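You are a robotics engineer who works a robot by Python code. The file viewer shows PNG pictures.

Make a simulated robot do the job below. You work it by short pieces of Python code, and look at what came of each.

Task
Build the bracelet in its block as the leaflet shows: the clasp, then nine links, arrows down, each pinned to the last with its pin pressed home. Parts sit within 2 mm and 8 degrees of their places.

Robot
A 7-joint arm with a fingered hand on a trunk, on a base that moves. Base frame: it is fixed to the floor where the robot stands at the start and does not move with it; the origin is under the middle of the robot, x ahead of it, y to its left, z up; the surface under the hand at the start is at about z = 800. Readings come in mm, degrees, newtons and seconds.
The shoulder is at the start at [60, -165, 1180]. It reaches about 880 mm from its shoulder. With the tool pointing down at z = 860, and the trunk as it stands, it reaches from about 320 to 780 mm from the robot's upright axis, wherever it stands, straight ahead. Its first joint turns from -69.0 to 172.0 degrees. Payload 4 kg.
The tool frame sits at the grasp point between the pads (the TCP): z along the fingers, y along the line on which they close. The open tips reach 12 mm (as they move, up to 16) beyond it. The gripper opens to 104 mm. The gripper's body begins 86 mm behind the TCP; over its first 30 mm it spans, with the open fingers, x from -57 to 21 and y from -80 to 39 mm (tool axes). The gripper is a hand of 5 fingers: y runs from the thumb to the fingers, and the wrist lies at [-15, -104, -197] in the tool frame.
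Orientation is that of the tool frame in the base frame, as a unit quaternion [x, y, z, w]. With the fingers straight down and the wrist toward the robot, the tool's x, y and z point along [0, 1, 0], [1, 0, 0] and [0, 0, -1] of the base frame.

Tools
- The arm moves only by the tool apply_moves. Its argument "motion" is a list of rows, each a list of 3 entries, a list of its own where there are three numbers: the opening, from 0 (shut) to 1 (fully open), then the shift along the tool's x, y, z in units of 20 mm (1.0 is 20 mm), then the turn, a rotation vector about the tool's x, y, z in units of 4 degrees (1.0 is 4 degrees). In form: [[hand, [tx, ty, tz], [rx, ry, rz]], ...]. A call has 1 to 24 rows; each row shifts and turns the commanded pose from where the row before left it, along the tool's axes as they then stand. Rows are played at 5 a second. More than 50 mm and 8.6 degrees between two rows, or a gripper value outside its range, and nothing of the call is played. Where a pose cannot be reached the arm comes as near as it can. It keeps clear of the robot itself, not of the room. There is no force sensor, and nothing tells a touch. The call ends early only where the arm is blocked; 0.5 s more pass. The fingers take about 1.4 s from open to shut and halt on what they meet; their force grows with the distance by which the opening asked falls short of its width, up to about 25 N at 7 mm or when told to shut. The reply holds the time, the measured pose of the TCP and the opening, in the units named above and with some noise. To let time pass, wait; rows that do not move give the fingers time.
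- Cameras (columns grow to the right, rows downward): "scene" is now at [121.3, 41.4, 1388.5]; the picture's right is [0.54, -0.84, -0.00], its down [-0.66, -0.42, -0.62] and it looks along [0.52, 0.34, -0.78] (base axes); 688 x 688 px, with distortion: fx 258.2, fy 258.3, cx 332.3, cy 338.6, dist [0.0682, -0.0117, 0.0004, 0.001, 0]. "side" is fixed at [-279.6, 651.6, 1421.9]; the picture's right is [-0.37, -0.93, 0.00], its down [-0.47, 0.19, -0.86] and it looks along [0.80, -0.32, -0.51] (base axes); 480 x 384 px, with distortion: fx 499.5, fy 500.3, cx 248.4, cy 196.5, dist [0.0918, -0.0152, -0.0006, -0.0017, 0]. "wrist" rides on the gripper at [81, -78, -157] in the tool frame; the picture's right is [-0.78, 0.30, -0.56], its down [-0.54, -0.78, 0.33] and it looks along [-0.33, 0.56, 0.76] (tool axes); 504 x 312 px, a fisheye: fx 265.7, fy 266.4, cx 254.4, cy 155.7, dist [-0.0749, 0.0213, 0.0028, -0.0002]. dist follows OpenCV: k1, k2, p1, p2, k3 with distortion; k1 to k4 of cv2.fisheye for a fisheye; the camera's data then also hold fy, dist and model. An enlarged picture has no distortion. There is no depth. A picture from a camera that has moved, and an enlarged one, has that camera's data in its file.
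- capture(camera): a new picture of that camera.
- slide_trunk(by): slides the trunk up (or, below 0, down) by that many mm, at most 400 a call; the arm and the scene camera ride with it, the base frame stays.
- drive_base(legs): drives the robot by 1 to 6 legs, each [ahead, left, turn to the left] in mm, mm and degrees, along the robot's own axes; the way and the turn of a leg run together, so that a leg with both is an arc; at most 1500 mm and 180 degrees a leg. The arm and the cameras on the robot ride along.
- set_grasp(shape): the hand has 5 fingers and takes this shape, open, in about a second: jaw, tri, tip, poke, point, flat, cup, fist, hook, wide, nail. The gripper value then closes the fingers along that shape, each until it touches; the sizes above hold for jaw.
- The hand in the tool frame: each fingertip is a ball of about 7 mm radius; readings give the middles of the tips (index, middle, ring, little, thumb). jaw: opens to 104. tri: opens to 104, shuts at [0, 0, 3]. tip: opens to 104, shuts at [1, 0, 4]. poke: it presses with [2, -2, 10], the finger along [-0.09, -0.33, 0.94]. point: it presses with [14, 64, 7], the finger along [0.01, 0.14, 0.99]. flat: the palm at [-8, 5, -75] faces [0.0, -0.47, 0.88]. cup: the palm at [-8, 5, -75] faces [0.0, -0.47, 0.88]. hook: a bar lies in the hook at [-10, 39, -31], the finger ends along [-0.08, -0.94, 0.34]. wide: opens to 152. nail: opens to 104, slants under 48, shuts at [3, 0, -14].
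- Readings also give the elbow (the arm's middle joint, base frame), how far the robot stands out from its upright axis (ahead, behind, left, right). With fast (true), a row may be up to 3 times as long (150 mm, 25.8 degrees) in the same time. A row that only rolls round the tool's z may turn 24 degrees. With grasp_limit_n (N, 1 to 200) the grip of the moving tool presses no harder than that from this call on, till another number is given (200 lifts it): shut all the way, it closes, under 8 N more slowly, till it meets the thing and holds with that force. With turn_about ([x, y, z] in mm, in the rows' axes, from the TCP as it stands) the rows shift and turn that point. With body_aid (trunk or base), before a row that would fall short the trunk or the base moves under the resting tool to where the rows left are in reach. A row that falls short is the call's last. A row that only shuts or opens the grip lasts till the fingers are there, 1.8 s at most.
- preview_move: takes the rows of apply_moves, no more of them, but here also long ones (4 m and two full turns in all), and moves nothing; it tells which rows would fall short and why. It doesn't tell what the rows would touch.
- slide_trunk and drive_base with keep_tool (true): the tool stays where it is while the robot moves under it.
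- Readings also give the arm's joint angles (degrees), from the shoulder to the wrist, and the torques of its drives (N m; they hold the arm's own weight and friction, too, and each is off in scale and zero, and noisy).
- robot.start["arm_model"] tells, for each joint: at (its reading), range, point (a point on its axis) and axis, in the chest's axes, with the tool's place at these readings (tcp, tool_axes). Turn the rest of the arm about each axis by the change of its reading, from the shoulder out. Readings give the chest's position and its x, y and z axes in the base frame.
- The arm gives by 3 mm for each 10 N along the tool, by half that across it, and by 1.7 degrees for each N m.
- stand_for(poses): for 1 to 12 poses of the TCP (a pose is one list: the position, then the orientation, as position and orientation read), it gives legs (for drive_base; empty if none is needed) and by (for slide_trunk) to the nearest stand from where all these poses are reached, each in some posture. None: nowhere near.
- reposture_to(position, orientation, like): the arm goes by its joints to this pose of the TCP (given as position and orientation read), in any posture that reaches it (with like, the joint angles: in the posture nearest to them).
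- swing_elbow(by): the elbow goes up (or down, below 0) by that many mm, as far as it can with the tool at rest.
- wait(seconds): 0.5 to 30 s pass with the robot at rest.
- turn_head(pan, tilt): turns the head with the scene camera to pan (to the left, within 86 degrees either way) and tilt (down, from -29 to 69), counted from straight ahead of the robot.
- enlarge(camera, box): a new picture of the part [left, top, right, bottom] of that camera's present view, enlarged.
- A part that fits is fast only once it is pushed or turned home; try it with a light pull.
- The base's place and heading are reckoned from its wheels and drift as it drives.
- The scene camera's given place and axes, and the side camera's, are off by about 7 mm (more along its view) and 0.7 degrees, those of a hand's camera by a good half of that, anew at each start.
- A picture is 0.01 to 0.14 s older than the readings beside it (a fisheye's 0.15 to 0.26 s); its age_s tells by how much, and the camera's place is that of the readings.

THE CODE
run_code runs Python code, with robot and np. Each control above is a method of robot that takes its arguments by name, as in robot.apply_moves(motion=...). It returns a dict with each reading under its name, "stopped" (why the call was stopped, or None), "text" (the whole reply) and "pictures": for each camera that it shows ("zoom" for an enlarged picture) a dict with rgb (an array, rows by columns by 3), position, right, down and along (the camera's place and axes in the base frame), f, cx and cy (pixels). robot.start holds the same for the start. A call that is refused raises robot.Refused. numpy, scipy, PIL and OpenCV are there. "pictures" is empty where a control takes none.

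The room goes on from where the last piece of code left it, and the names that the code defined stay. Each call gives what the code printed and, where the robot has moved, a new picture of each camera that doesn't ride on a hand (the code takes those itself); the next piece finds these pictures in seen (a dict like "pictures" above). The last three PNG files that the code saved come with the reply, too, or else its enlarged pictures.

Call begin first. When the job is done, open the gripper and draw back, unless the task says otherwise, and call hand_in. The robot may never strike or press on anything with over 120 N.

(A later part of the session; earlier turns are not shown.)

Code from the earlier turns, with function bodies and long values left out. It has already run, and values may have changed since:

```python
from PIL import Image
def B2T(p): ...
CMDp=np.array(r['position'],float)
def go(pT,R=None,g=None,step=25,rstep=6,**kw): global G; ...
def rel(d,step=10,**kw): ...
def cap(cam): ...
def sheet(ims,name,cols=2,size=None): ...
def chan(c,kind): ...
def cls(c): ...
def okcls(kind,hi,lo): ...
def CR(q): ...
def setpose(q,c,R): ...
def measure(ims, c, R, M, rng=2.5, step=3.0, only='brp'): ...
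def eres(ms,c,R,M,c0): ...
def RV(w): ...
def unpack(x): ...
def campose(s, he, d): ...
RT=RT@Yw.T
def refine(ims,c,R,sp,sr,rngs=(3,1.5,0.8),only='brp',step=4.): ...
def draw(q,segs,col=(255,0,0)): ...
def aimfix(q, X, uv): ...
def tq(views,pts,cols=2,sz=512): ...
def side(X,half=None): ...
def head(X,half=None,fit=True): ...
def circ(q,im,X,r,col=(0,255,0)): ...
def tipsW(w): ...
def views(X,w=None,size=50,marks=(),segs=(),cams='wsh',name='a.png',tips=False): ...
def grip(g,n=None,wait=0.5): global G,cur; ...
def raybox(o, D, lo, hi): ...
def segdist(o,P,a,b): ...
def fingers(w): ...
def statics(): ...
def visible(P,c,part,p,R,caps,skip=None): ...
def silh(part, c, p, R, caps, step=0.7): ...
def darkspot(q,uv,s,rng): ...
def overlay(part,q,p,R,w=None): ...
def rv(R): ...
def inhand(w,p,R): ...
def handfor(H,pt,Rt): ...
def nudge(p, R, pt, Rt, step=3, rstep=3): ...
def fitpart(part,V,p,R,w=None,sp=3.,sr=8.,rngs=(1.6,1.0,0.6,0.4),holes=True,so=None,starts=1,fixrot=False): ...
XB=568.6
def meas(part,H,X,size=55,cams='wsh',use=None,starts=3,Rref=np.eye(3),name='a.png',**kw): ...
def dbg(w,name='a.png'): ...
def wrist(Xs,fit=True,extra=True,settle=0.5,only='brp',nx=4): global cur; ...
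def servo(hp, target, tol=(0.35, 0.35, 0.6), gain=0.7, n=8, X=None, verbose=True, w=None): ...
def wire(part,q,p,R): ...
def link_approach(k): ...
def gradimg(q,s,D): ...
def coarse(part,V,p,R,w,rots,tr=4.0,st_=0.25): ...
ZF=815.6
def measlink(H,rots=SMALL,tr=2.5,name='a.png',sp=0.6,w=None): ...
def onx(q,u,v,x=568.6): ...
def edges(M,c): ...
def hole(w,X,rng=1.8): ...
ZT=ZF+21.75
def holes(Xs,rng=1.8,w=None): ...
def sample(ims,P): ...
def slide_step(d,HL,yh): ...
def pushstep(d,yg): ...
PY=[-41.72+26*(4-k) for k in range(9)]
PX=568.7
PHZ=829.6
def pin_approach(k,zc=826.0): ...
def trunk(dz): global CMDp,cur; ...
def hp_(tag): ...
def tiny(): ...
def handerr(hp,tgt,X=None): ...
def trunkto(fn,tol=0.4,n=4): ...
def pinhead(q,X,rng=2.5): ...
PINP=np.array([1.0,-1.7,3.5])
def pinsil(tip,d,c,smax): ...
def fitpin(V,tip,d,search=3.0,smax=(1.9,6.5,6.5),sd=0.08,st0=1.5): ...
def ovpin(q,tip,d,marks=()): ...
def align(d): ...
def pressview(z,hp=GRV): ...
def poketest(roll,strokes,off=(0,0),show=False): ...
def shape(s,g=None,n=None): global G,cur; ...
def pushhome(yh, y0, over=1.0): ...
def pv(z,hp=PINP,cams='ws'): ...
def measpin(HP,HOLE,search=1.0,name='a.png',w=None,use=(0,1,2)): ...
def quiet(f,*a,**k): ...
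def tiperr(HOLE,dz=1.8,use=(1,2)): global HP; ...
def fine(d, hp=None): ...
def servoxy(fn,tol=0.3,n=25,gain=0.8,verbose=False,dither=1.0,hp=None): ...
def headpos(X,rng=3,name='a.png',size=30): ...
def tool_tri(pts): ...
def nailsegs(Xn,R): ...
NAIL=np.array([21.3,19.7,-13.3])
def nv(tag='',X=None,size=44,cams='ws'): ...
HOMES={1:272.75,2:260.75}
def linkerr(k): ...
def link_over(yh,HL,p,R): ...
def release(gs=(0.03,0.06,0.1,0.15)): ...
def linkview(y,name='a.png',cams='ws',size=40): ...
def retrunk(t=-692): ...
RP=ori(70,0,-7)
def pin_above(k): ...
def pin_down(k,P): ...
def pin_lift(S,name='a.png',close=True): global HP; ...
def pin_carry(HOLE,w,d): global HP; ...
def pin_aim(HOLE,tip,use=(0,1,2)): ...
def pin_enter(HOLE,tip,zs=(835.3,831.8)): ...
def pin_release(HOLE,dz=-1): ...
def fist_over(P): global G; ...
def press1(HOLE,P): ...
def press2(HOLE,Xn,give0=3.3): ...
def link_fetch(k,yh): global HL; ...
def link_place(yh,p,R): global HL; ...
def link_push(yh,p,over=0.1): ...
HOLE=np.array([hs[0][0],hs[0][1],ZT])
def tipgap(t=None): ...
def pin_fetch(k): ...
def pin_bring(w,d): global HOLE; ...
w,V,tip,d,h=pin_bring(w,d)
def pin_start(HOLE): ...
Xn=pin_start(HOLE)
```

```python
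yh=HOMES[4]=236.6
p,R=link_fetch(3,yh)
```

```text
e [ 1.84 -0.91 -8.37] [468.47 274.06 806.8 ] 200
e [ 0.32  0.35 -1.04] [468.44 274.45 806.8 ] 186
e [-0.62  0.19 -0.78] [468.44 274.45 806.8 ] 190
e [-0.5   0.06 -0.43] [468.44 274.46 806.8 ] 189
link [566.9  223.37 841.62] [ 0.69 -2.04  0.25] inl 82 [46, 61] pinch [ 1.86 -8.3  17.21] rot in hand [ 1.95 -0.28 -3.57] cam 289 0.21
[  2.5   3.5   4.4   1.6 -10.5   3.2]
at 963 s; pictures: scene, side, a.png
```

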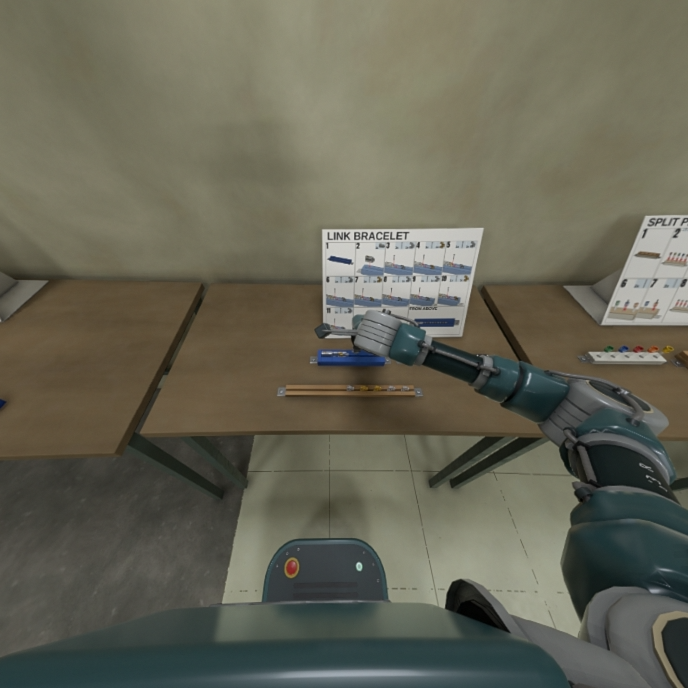

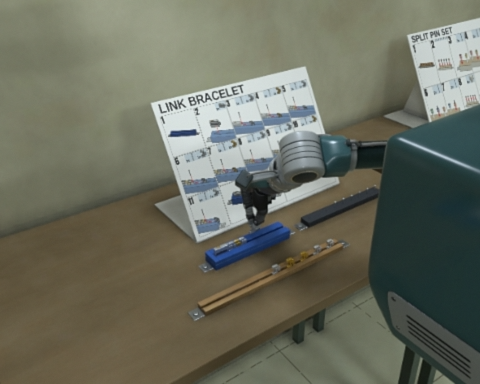

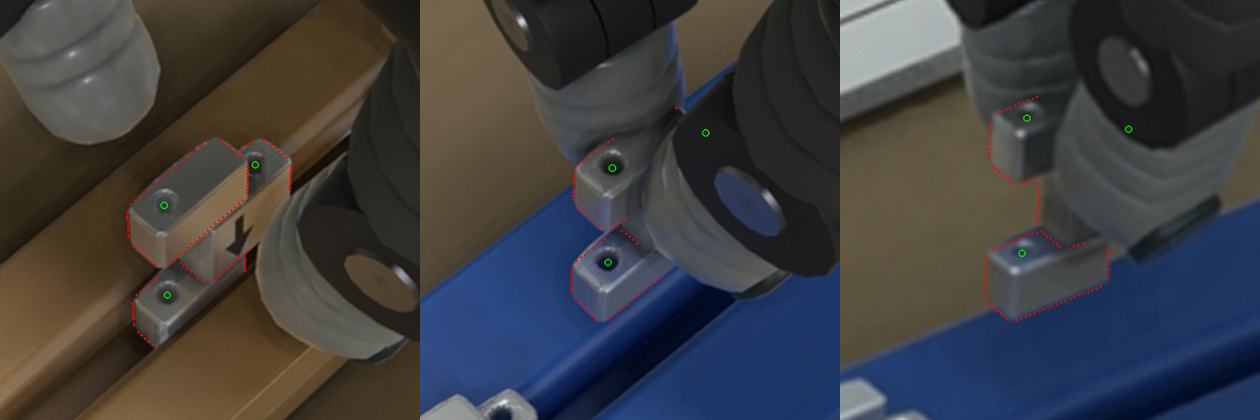

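```python
def link_in(yh,p,R):
    p,R=link_place(yh,p,R); Image.open('a.png').save('b.png')
    if abs(p[0]-XB)>1 or abs(p[2]-ZF)>1 or np.abs(rv(R)).max()>4 or not 7<yh-p[1]<13: raise RuntimeError('link not standing as it should')
    return link_push(yh,p)
p,hs=link_in(yh,p,R)
```

```text
link [568.81 225.64 826.15] [-0.1   0.36 -0.47] inl 84 [44, 57] pinch [ 1.91 -8.07 17.09] rot in hand [ 2.3  -0.6  -3.21] cam 204 0.19
[568.77 225.64 818.33] [-0.55 -0.42  1.87]
link [568.1  225.11 815.74] [-0.09  0.27  1.03] 74 [42, 75] top hole [568.2  225.15 837.49]
pushed to [567.88 216.36 832.37] mid hole [568.38 226.61 831.3 ] [ 1.9  2.2  4.2  0.  -5.7  2.5]
link [568.28 238.13 815.74] [-0.27  0.59  0.69] 87 [65, 57] top hole [568.38 238.31 837.49]
[array([568.42, 238.24, 837.35]), array([568.4 , 226.45, 831.3 ])]
at 983 s; pictures: scene, side, b.png, a.png
```

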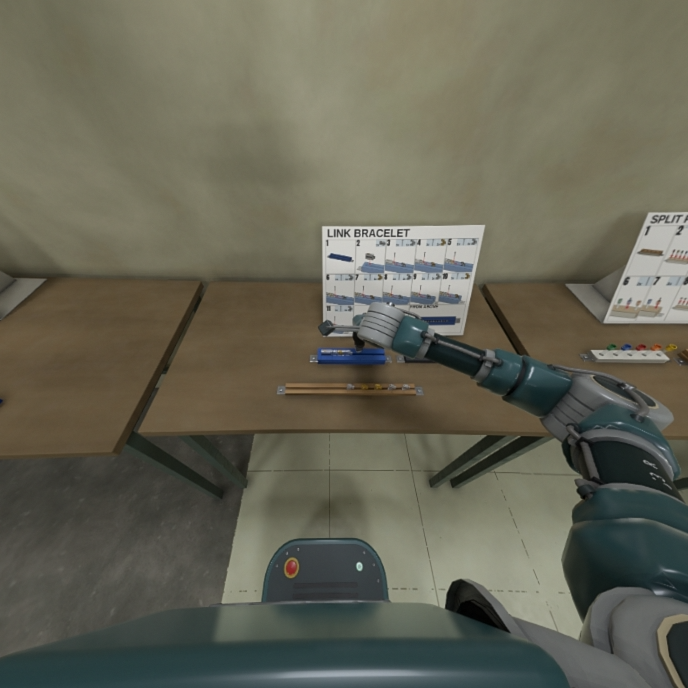

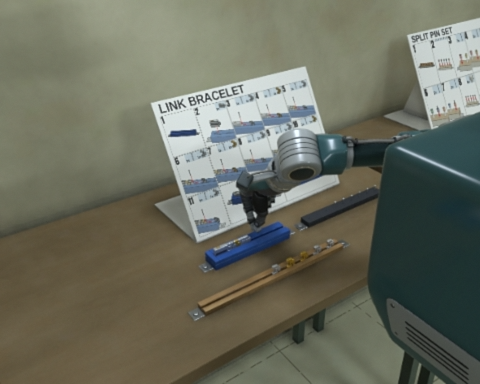

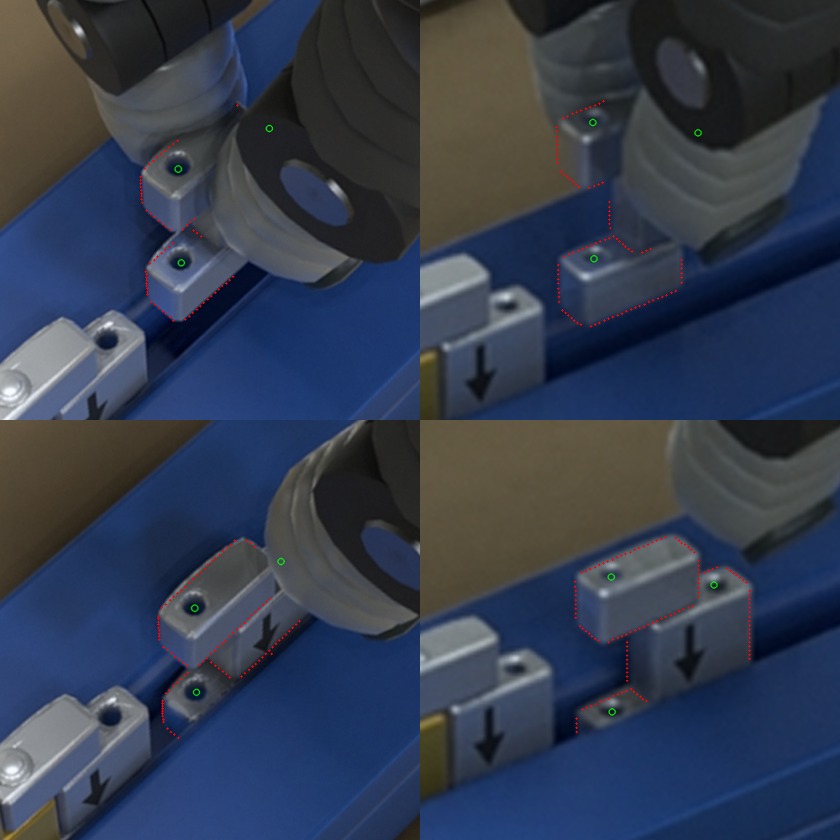

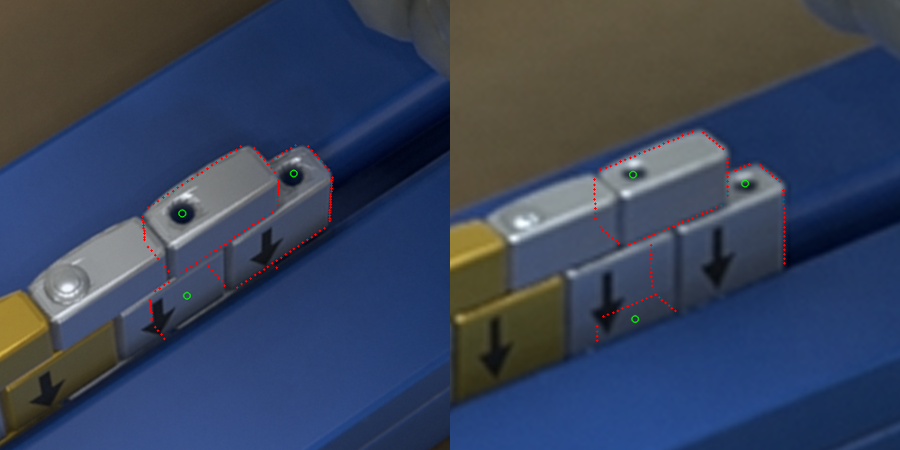

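```python
HOLE=np.array([hs[0][0],hs[0][1],ZT])
w,V,tip,d=pin_fetch(3)
```

```text
head [568.49 -15.72 829.59] [0.08 0.14 0.2 ] [0.46, 0.75, 0.85]
  servoxy 2 [0.05, -0.24]
  servoxy 1 [0.02, 0.1]
e [0.02 0.1  0.14]
gap 13.706932552544352
gap 13.319534526401439
pred [568.66 -15.86 824.74] tip [568.61 -13.92 824.33] [-2.42 -0.18] [9.3, 24.6, 28.4] HP (array([ 1.85, -1.78, 19.31]), array([ 0.04,  0.11, -0.99])) [ 0.9  5.7  5.8  0.8 -8.   2.7]
at 998 s; pictures: scene, side, a.png
```

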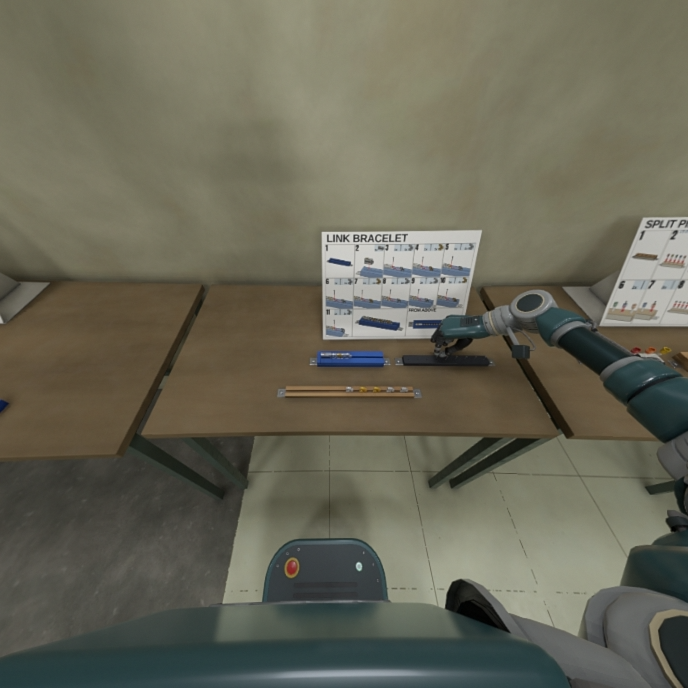

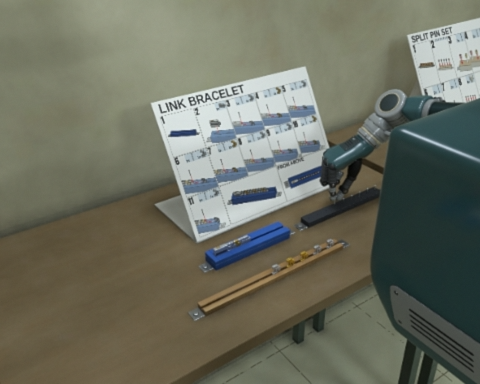

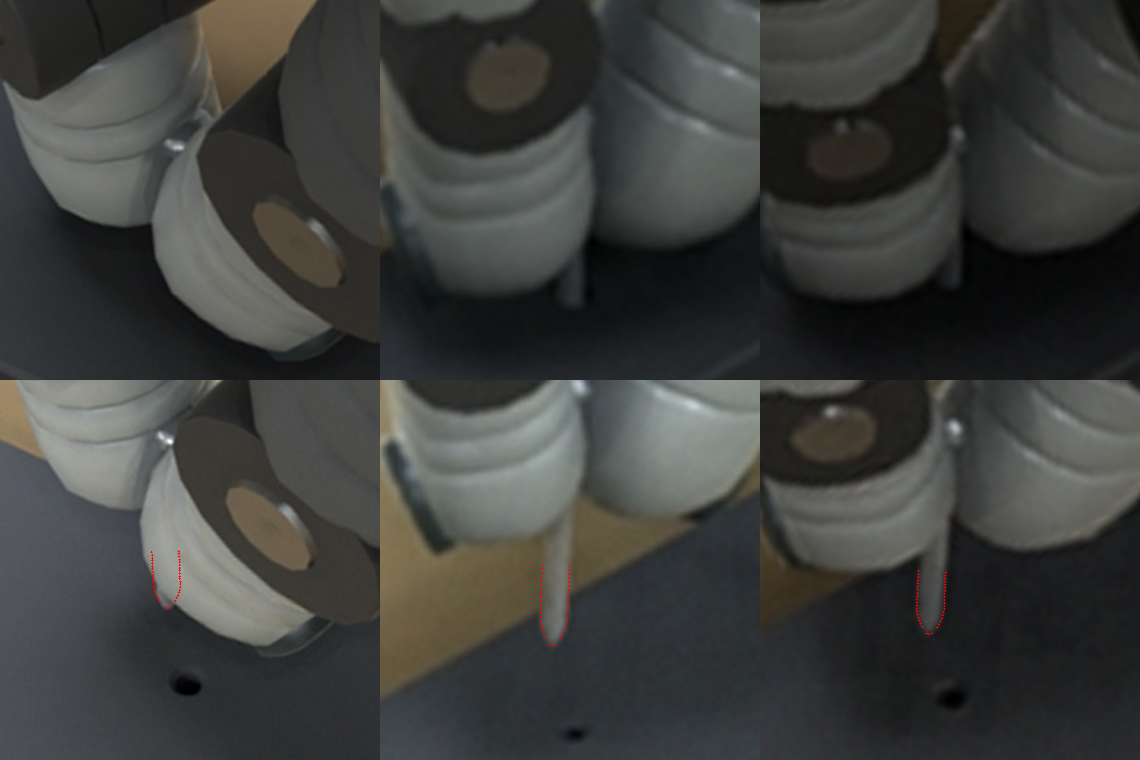

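```python
w,V,tip,d,h=pin_bring(w,d)
```

```text
pred [568.2  238.29 840.54] fit [568.6  237.89 840.73] [ 2.62 -2.32] [8.6, 24.0, 26.6] hole [568.49 238.38 837.35] cam 244 0.33
(array([ 1.35, -1.99, 19.08]), array([-0.01,  0.09, -1.  ])) [ 0.9  5.7  5.8  0.5 -7.8  3.7]
  servoxy 4 [-0.02, 0.13]
tip [568.49 238.21 839.07] [ 6.64 -4.03] hole [568.44 238.44 837.35] HP [ 1.73 -2.05 18.59] [ 0.9  5.7  5.8  0.5 -7.8  3.7]
at 1007 s; pictures: scene, side, a.png
```

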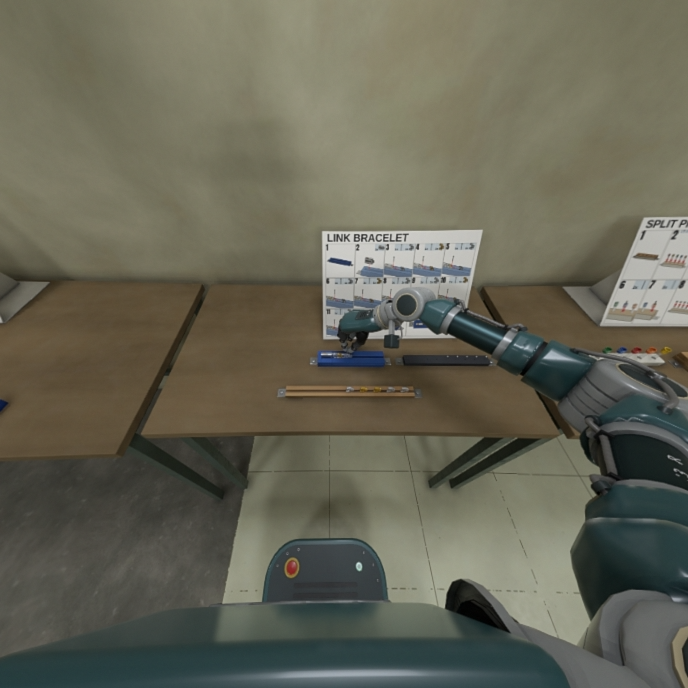

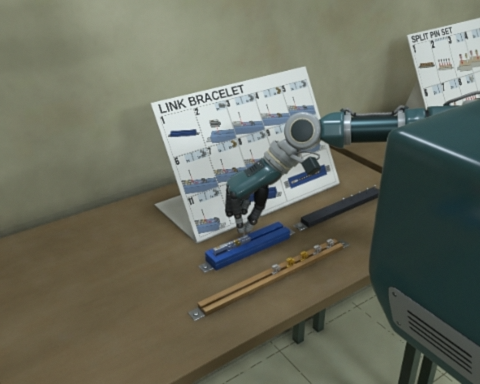

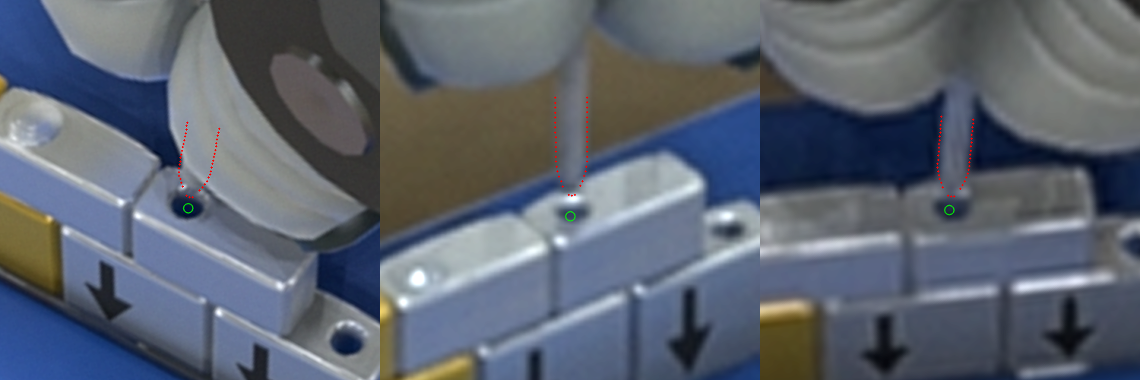

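```python
w,t=pin_enter(HOLE,tip)
```

```text
[568.5  238.28 835.39] [-0.07 -0.1   0.38] [ 0.9  5.7  5.8  0.5 -7.8  3.7]
[568.42 238.39 832.02] [-0.16  0.    0.61] [ 0.9  5.7  5.8 -0.3 -6.2  2.6]
at 1010 s; pictures: scene, side, a.png
```

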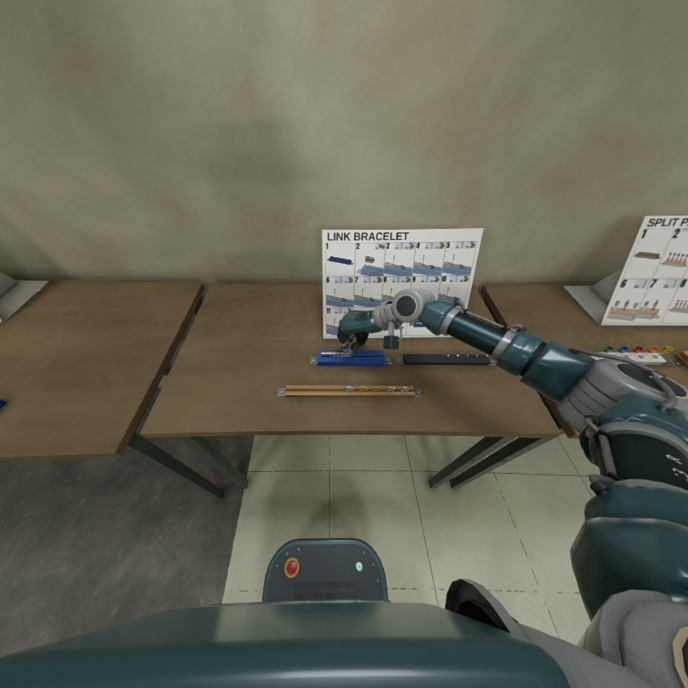

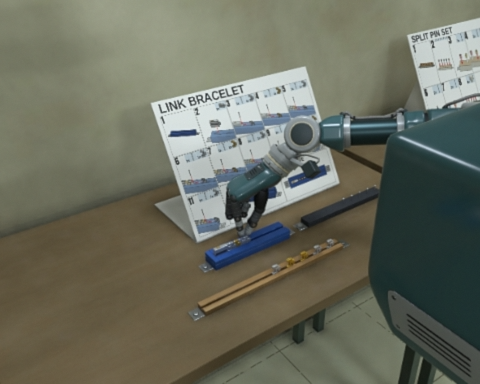

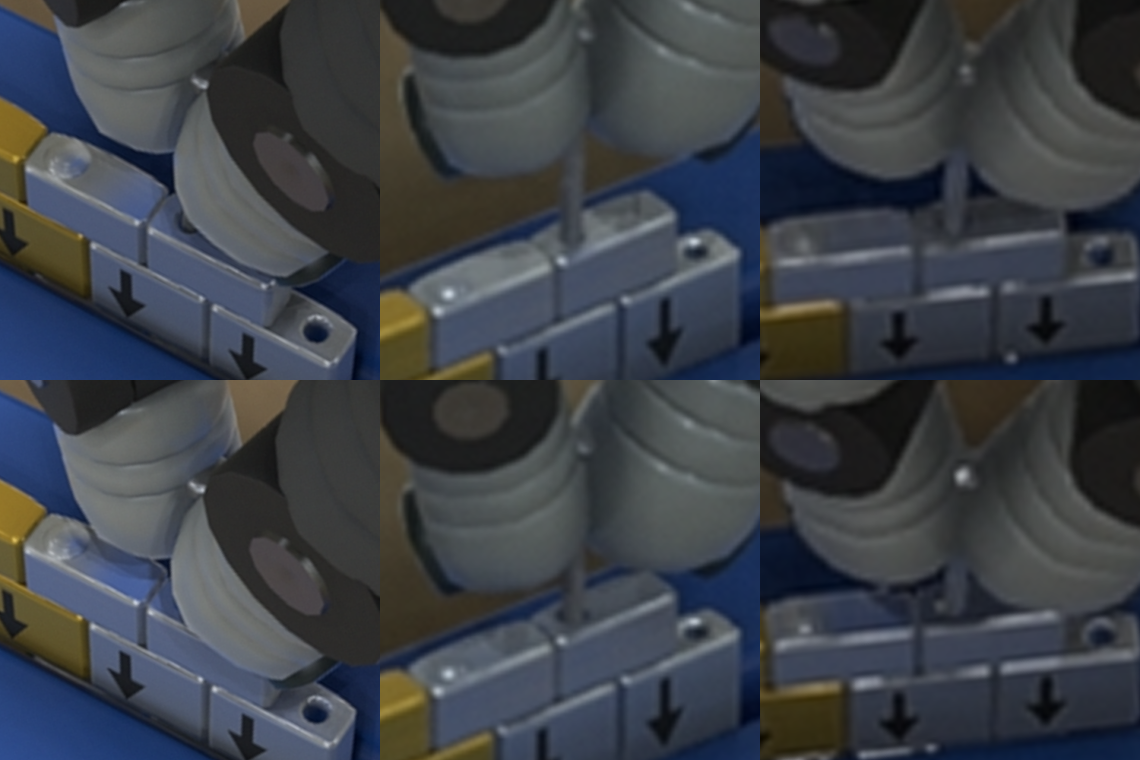

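```python
def press1(HOLE,P):
    global GIVE0
    P,w,V=headpos(P,rng=1.5,name=None)
    Xn=w['p']+w['R']@NAIL; rel([P[0]-Xn[0],P[1]-Xn[1],P[2]+6-Xn[2]],step=3)
    e,w=servoxy(handerr(NAIL,P+[-0.3,-0.5,5],P+[0,0,-5]),0.55,10,hp=NAIL); Xn=w['p']+w['R']@NAIL; GIVE0=(w['p']-w['cmd'])[2]; print('give0',GIVE0)
    trunk(P[2]-0.8-Xn[2]); w,V0,Xn=nv('touch')
    sh=HOLE[:2]-P[:2]+[-0.7,-1.3]; print('shift',sh)
    rel([sh[0],sh[1],0],step=1); w,V1,Xn=nv('shift')
    trunk(-5); w,V2,Xn=nv('5')
    sheet([V0[0],V1[0],V2[0],V0[1],V1[1],V2[1]],'a.png',3,400); return Xn
Xn=pin_start(HOLE)
```

```text
head [569.03 237.28 853.59] [0.14 0.15 0.17] [0.53, 0.58, 0.78]
head [569.   237.32 853.7 ] [0.15 0.11 0.09] [0.42, 0.44, 0.33]
  servoxy 2 [-0.35, -0.36]
give0 -0.6225481655037584
touch nail [569.37 237.01 853.5 ] h-c [ 0.08  0.38 -0.05] thumb [ 20.   18.4 -21.4] tq [12.83, 3.14, 7.21, 2.28]
shift [-1.23 -0.28]
shift nail [567.58 236.57 853.05] h-c [-0.51  0.21 -0.5 ] thumb [ 20.   18.4 -21.4] tq [12.8, 2.99, 6.96, 2.19]
5 nail [567.32 236.72 848.71] h-c [-0.76  0.37  0.16] thumb [ 18.9  17.9 -19.6] tq [12.19, 4.2, 6.73, 1.95]
at 1028 s; pictures: scene, side, a.png
```

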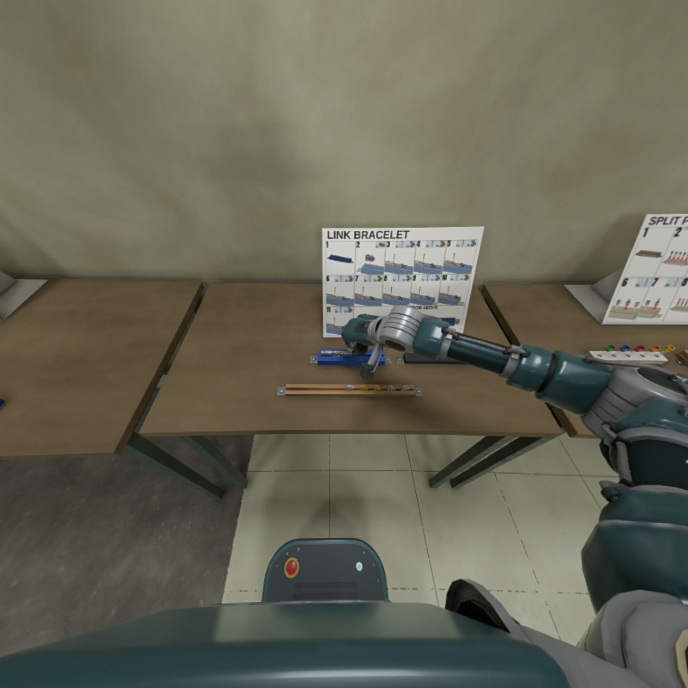

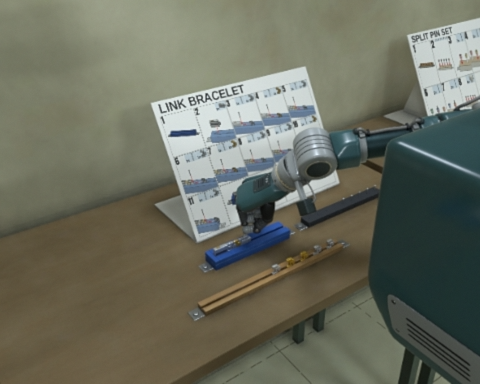

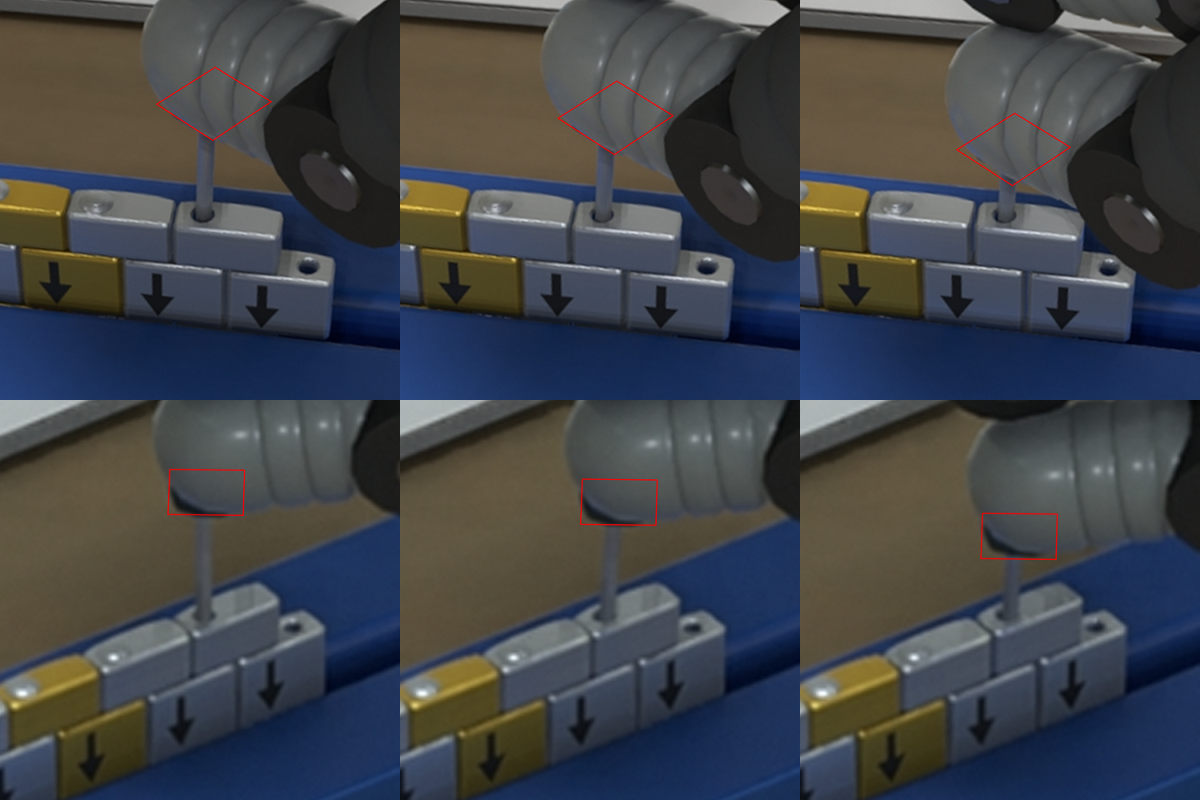

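```python
w=press2(HOLE,Xn,GIVE0)
```

```text
nail [567.25 236.54 844.87] give 0.8 [ 18.5  19.2 -19.9] 11.69
nail [567.29 237.13 842.87] give 2.8 [ 18.5  19.2 -19.9] 10.35
nail [567.66 237.2  839.14] give 3.1 [ 20.4  17.8 -20. ] 10.29
nail [567.53 237.26 836.59] give 4.4 [ 18.8  17.8 -20.4] 9.16
mid hole [568.42 224.88 831.3 ]
at 1034 s; pictures: scene, side, a.png
```

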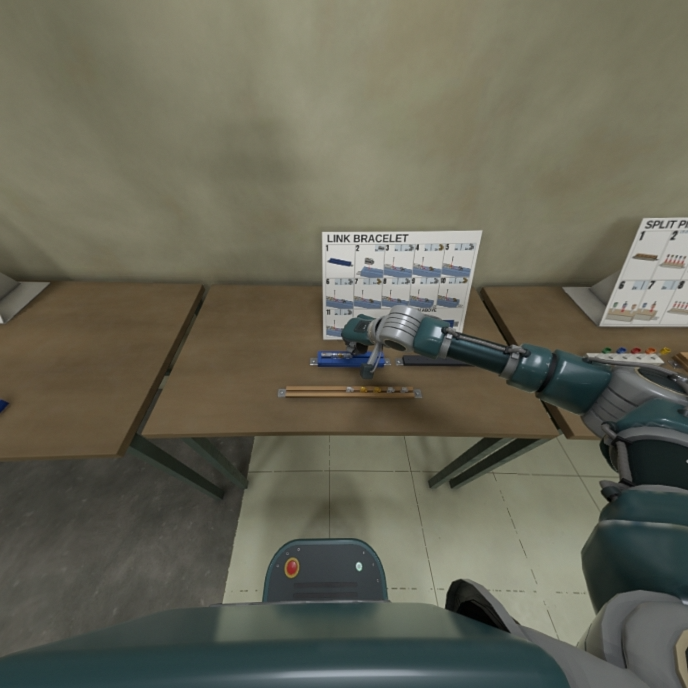

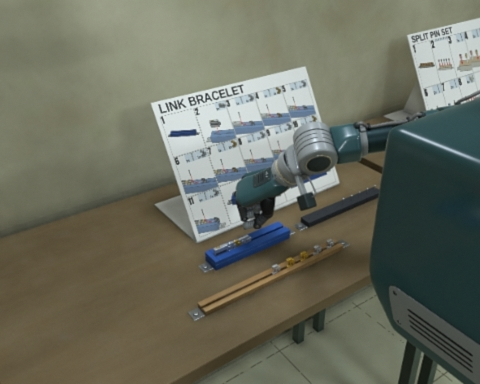

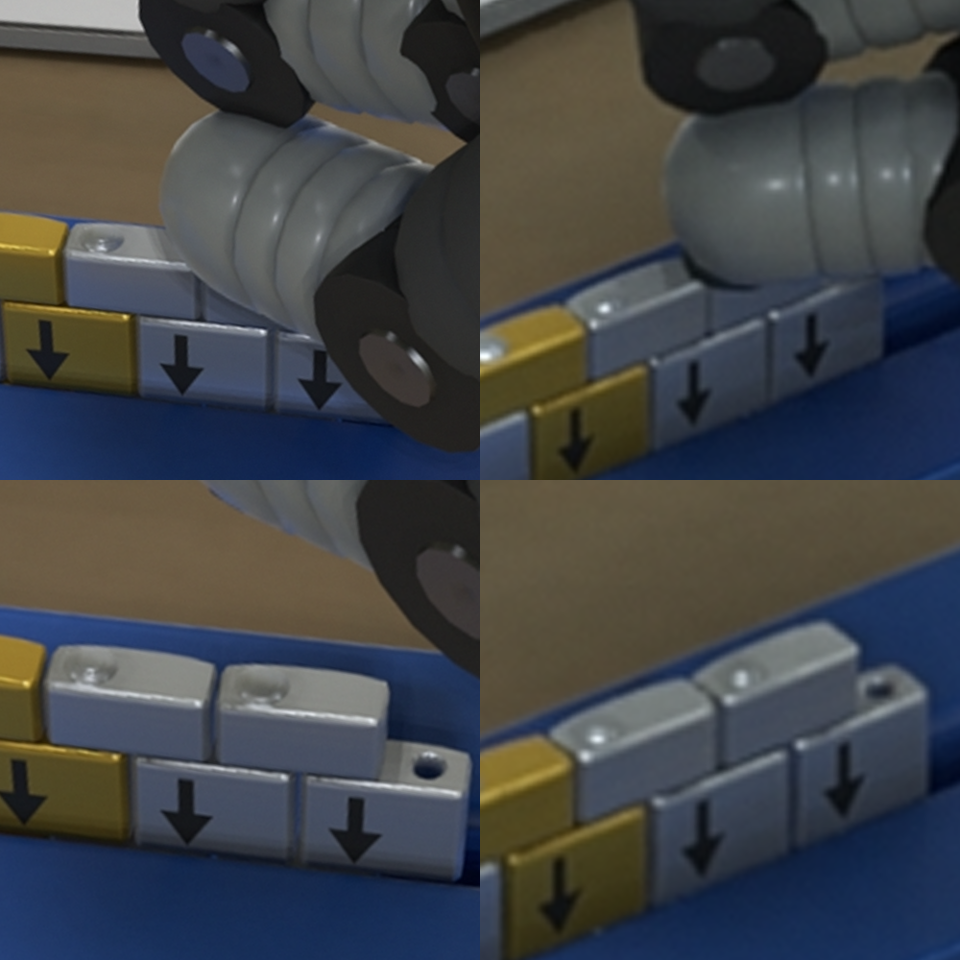

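```python
yh=HOMES[5]=224.9
p,R=link_fetch(5,yh)
```

```text
e [ 2.31  1.7  -4.65] [468.65 204.24 806.8 ] 273
e [ 0.14  0.3  -1.33] [468.44 204.46 806.8 ] 267
e [-0.74  0.06  0.15] [468.47 204.07 806.8 ] 258
link [568.08 209.05 839.49] [0.49 1.68 0.  ] inl 85 [50, 64] pinch [-1.3  -7.52 16.13] rot in hand [ 5.74 -0.89 -3.16] cam 260 0.2
[ 1.2  7.3  4.3  0.  -7.9  1.7]
at 1055 s; pictures: scene, side, a.png
```

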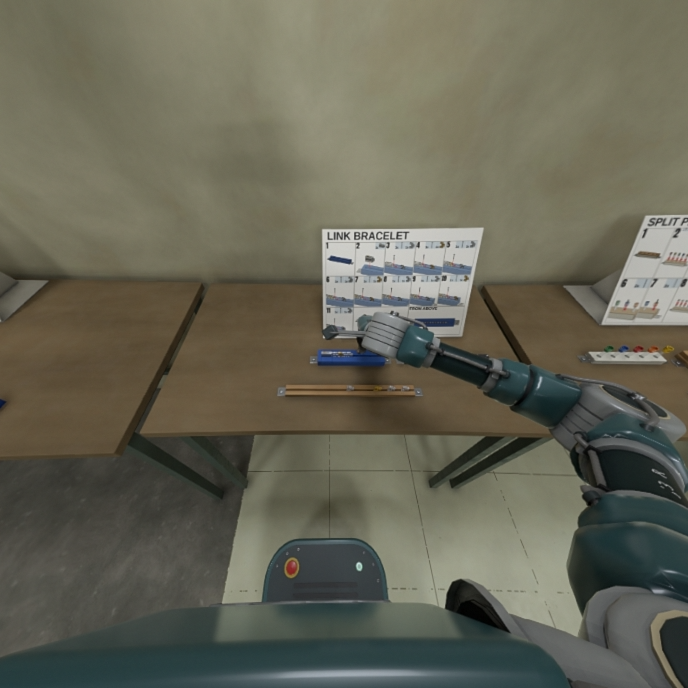

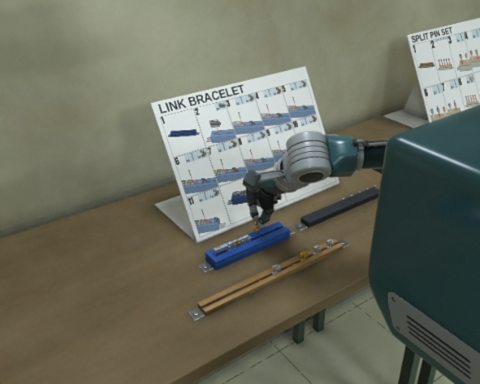

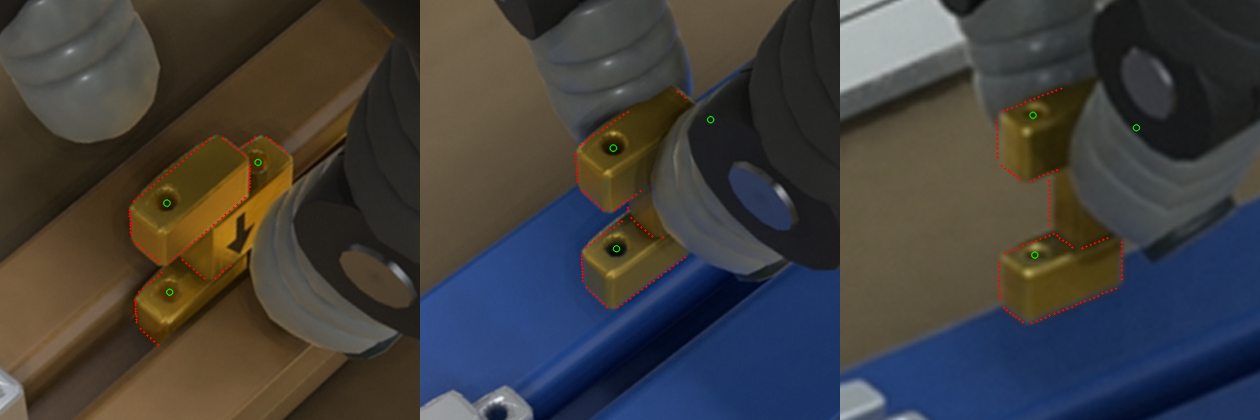

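```python
p,hs=link_in(yh,p,R)
```

```text
link [568.86 214.86 825.55] [0.2  0.16 0.29] inl 95 [52, 74] pinch [-0.92 -7.82 15.56] rot in hand [ 5.72 -0.84 -3.37] cam 218 0.31
[568.57 215.18 818.97] [-2.23 -0.54 -1.83]
link [568.28 214.72 815.95] [-0.53  0.2   1.14] 93 [44, 72] top hole [568.35 214.93 837.7 ]
pushed to [567.94 203.79 832.02] mid hole None [ 1.7  5.8  4.4 -0.3 -6.3  2.5]
link [568.28 224.93 815.99] [-0.01  1.14  0.78] 93 [64, 59] top hole [568.69 225.03 837.73]
[array([568.85, 224.91, 837.35]), array([568.68, 213.03, 831.3 ])]
at 1079 s; pictures: scene, side, b.png, a.png
```

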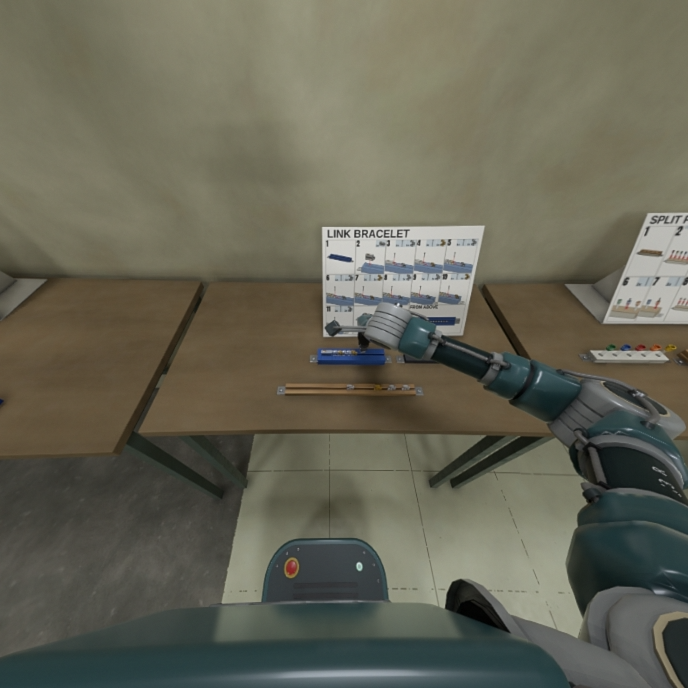

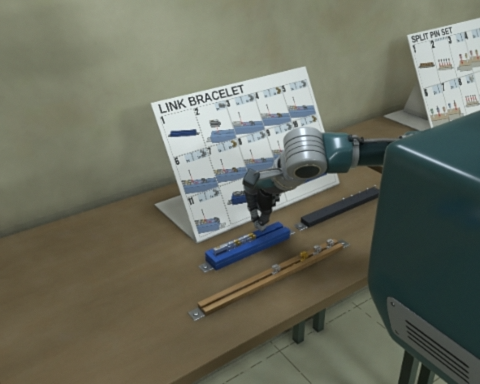

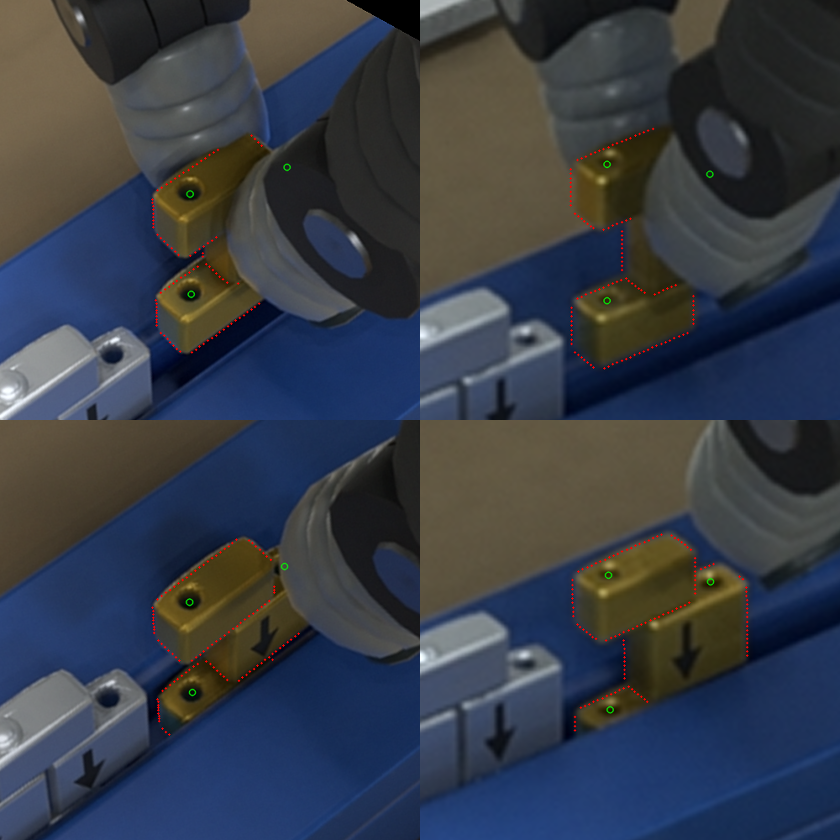

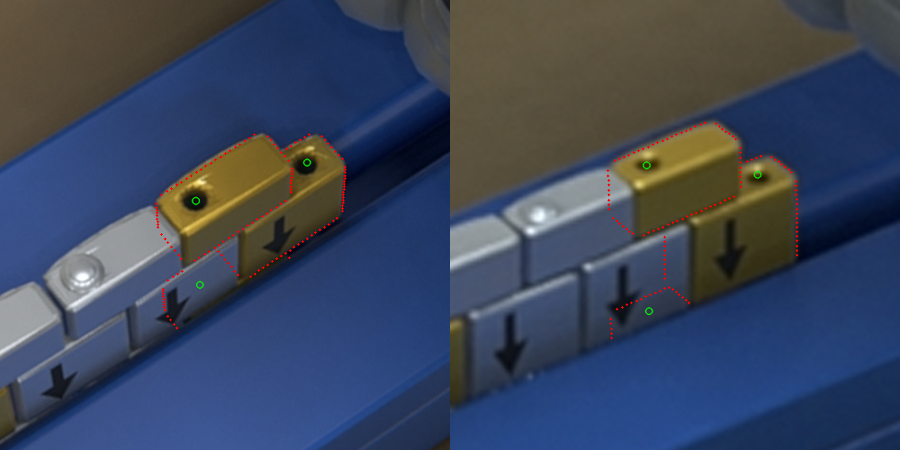

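```python
HOLE=np.array([hs[0][0],hs[0][1],ZT])
w,V,tip,d=pin_fetch(4)
```

```text
head [569.4  -41.87 829.81] [1.73 0.96 0.78] [0.45, 0.72, 0.82]
  servoxy 2 [0.56, -0.05]
  servoxy 11 [0.01, 0.19]
e [ 0.01  0.19 -0.27]
gap 15.734039532173545
gap 14.809794056636981
pred [568.85 -42.12 824.71] tip [568.06 -42.13 821.25] [-0.9   1.99] [7.7, 24.3, 25.3] HP (array([ 1.84, -4.48, 22.25]), array([ 0.03,  0.15, -0.99])) [ 1.9  4.6  3.8  0.2 -4.5  3.1]
at 1104 s; pictures: scene, side, a.png
```

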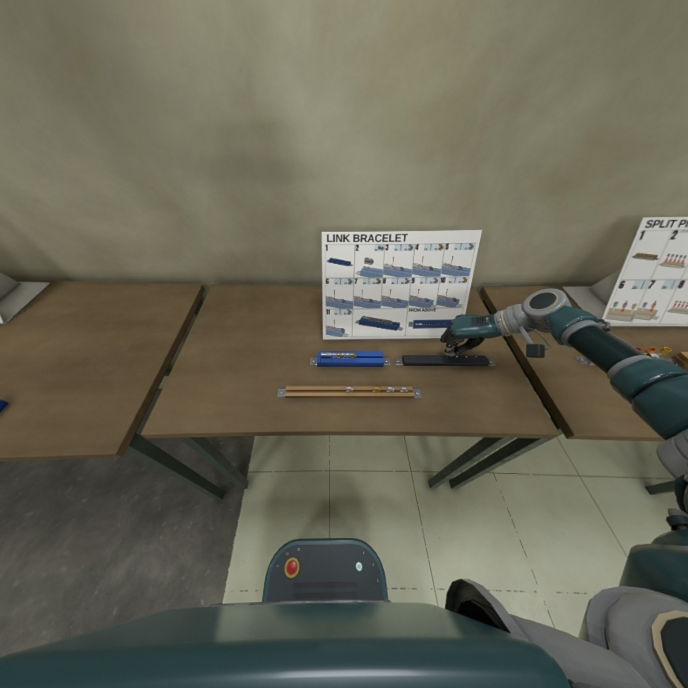

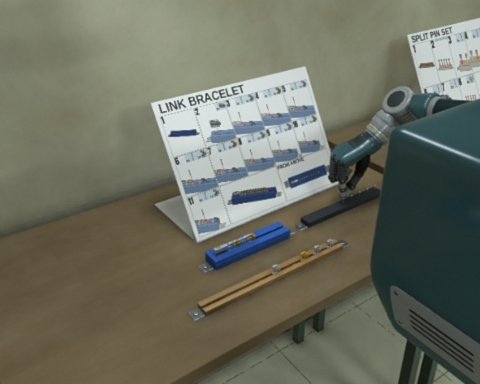

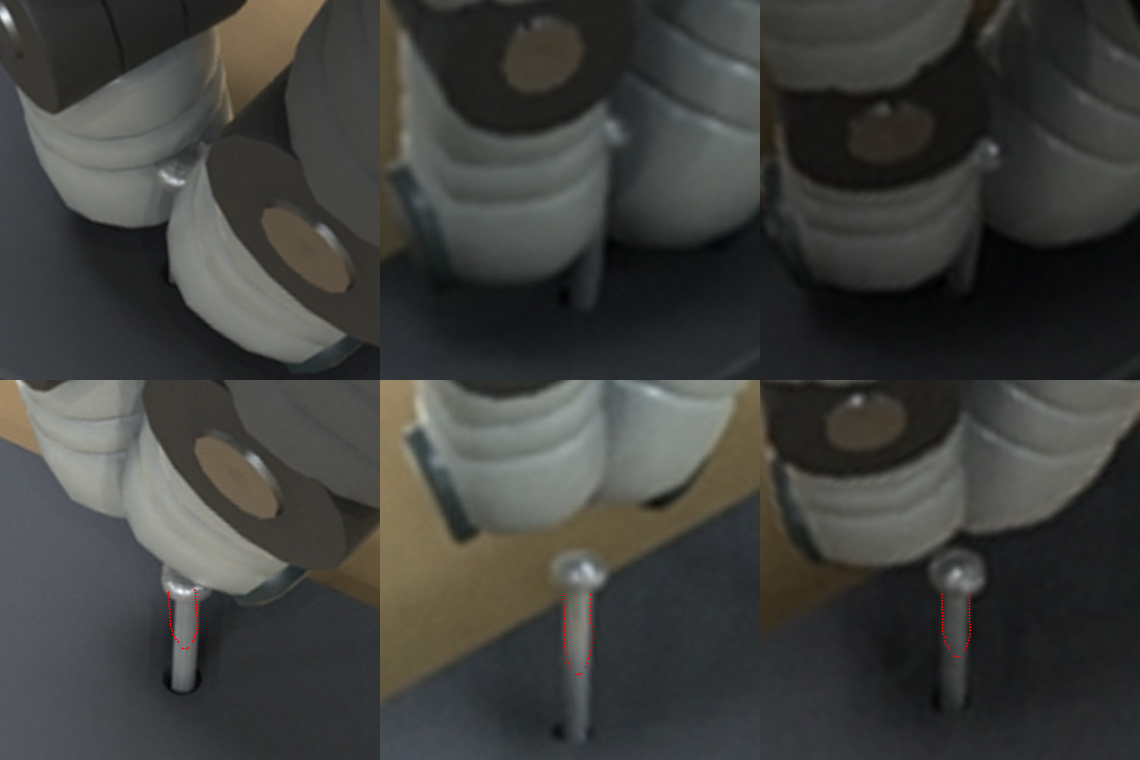

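```python
def pin_above(k,far=True):
    c=B2T(CMDp); Hk=np.array([PX,PY[k],PHZ]); hp=Hk-RT.T@RP@PINP
    if far:
        if c[2]<870: go([c[0],c[1],874],step=10)
        retrunk()
        go(hp+[0,0,42],RP,g=0.1,step=25)
    go(hp+[0,0,25],RP,g=0.1,step=8)
    P,w,V=headpos(Hk,rng=2.0,name='a.png',size=36)
    e=P+[0,0,17]-(w['p']+w['R']@PINP); rel(e,step=5)
    return P,w,V
grip(0.1)
P,w,V=pin_above(4,False); Image.open('a.png').save('b.png')
S,w=pin_down(4,P)
w,V=views(S,w=w,size=26,cams='wsh',name=None); sheet(V,'a.png',3,400)
```

```text
head [568.33 -42.39 829.62] [0.11 0.08 0.18] [0.77, 0.76, 0.85]
  servoxy 3 [-0.5, -0.03]
  servoxy 1 [-0.29, 0.23]
e [-0.31  0.43 -0.27]
at 1114 s; pictures: scene, side, b.png, a.png
```

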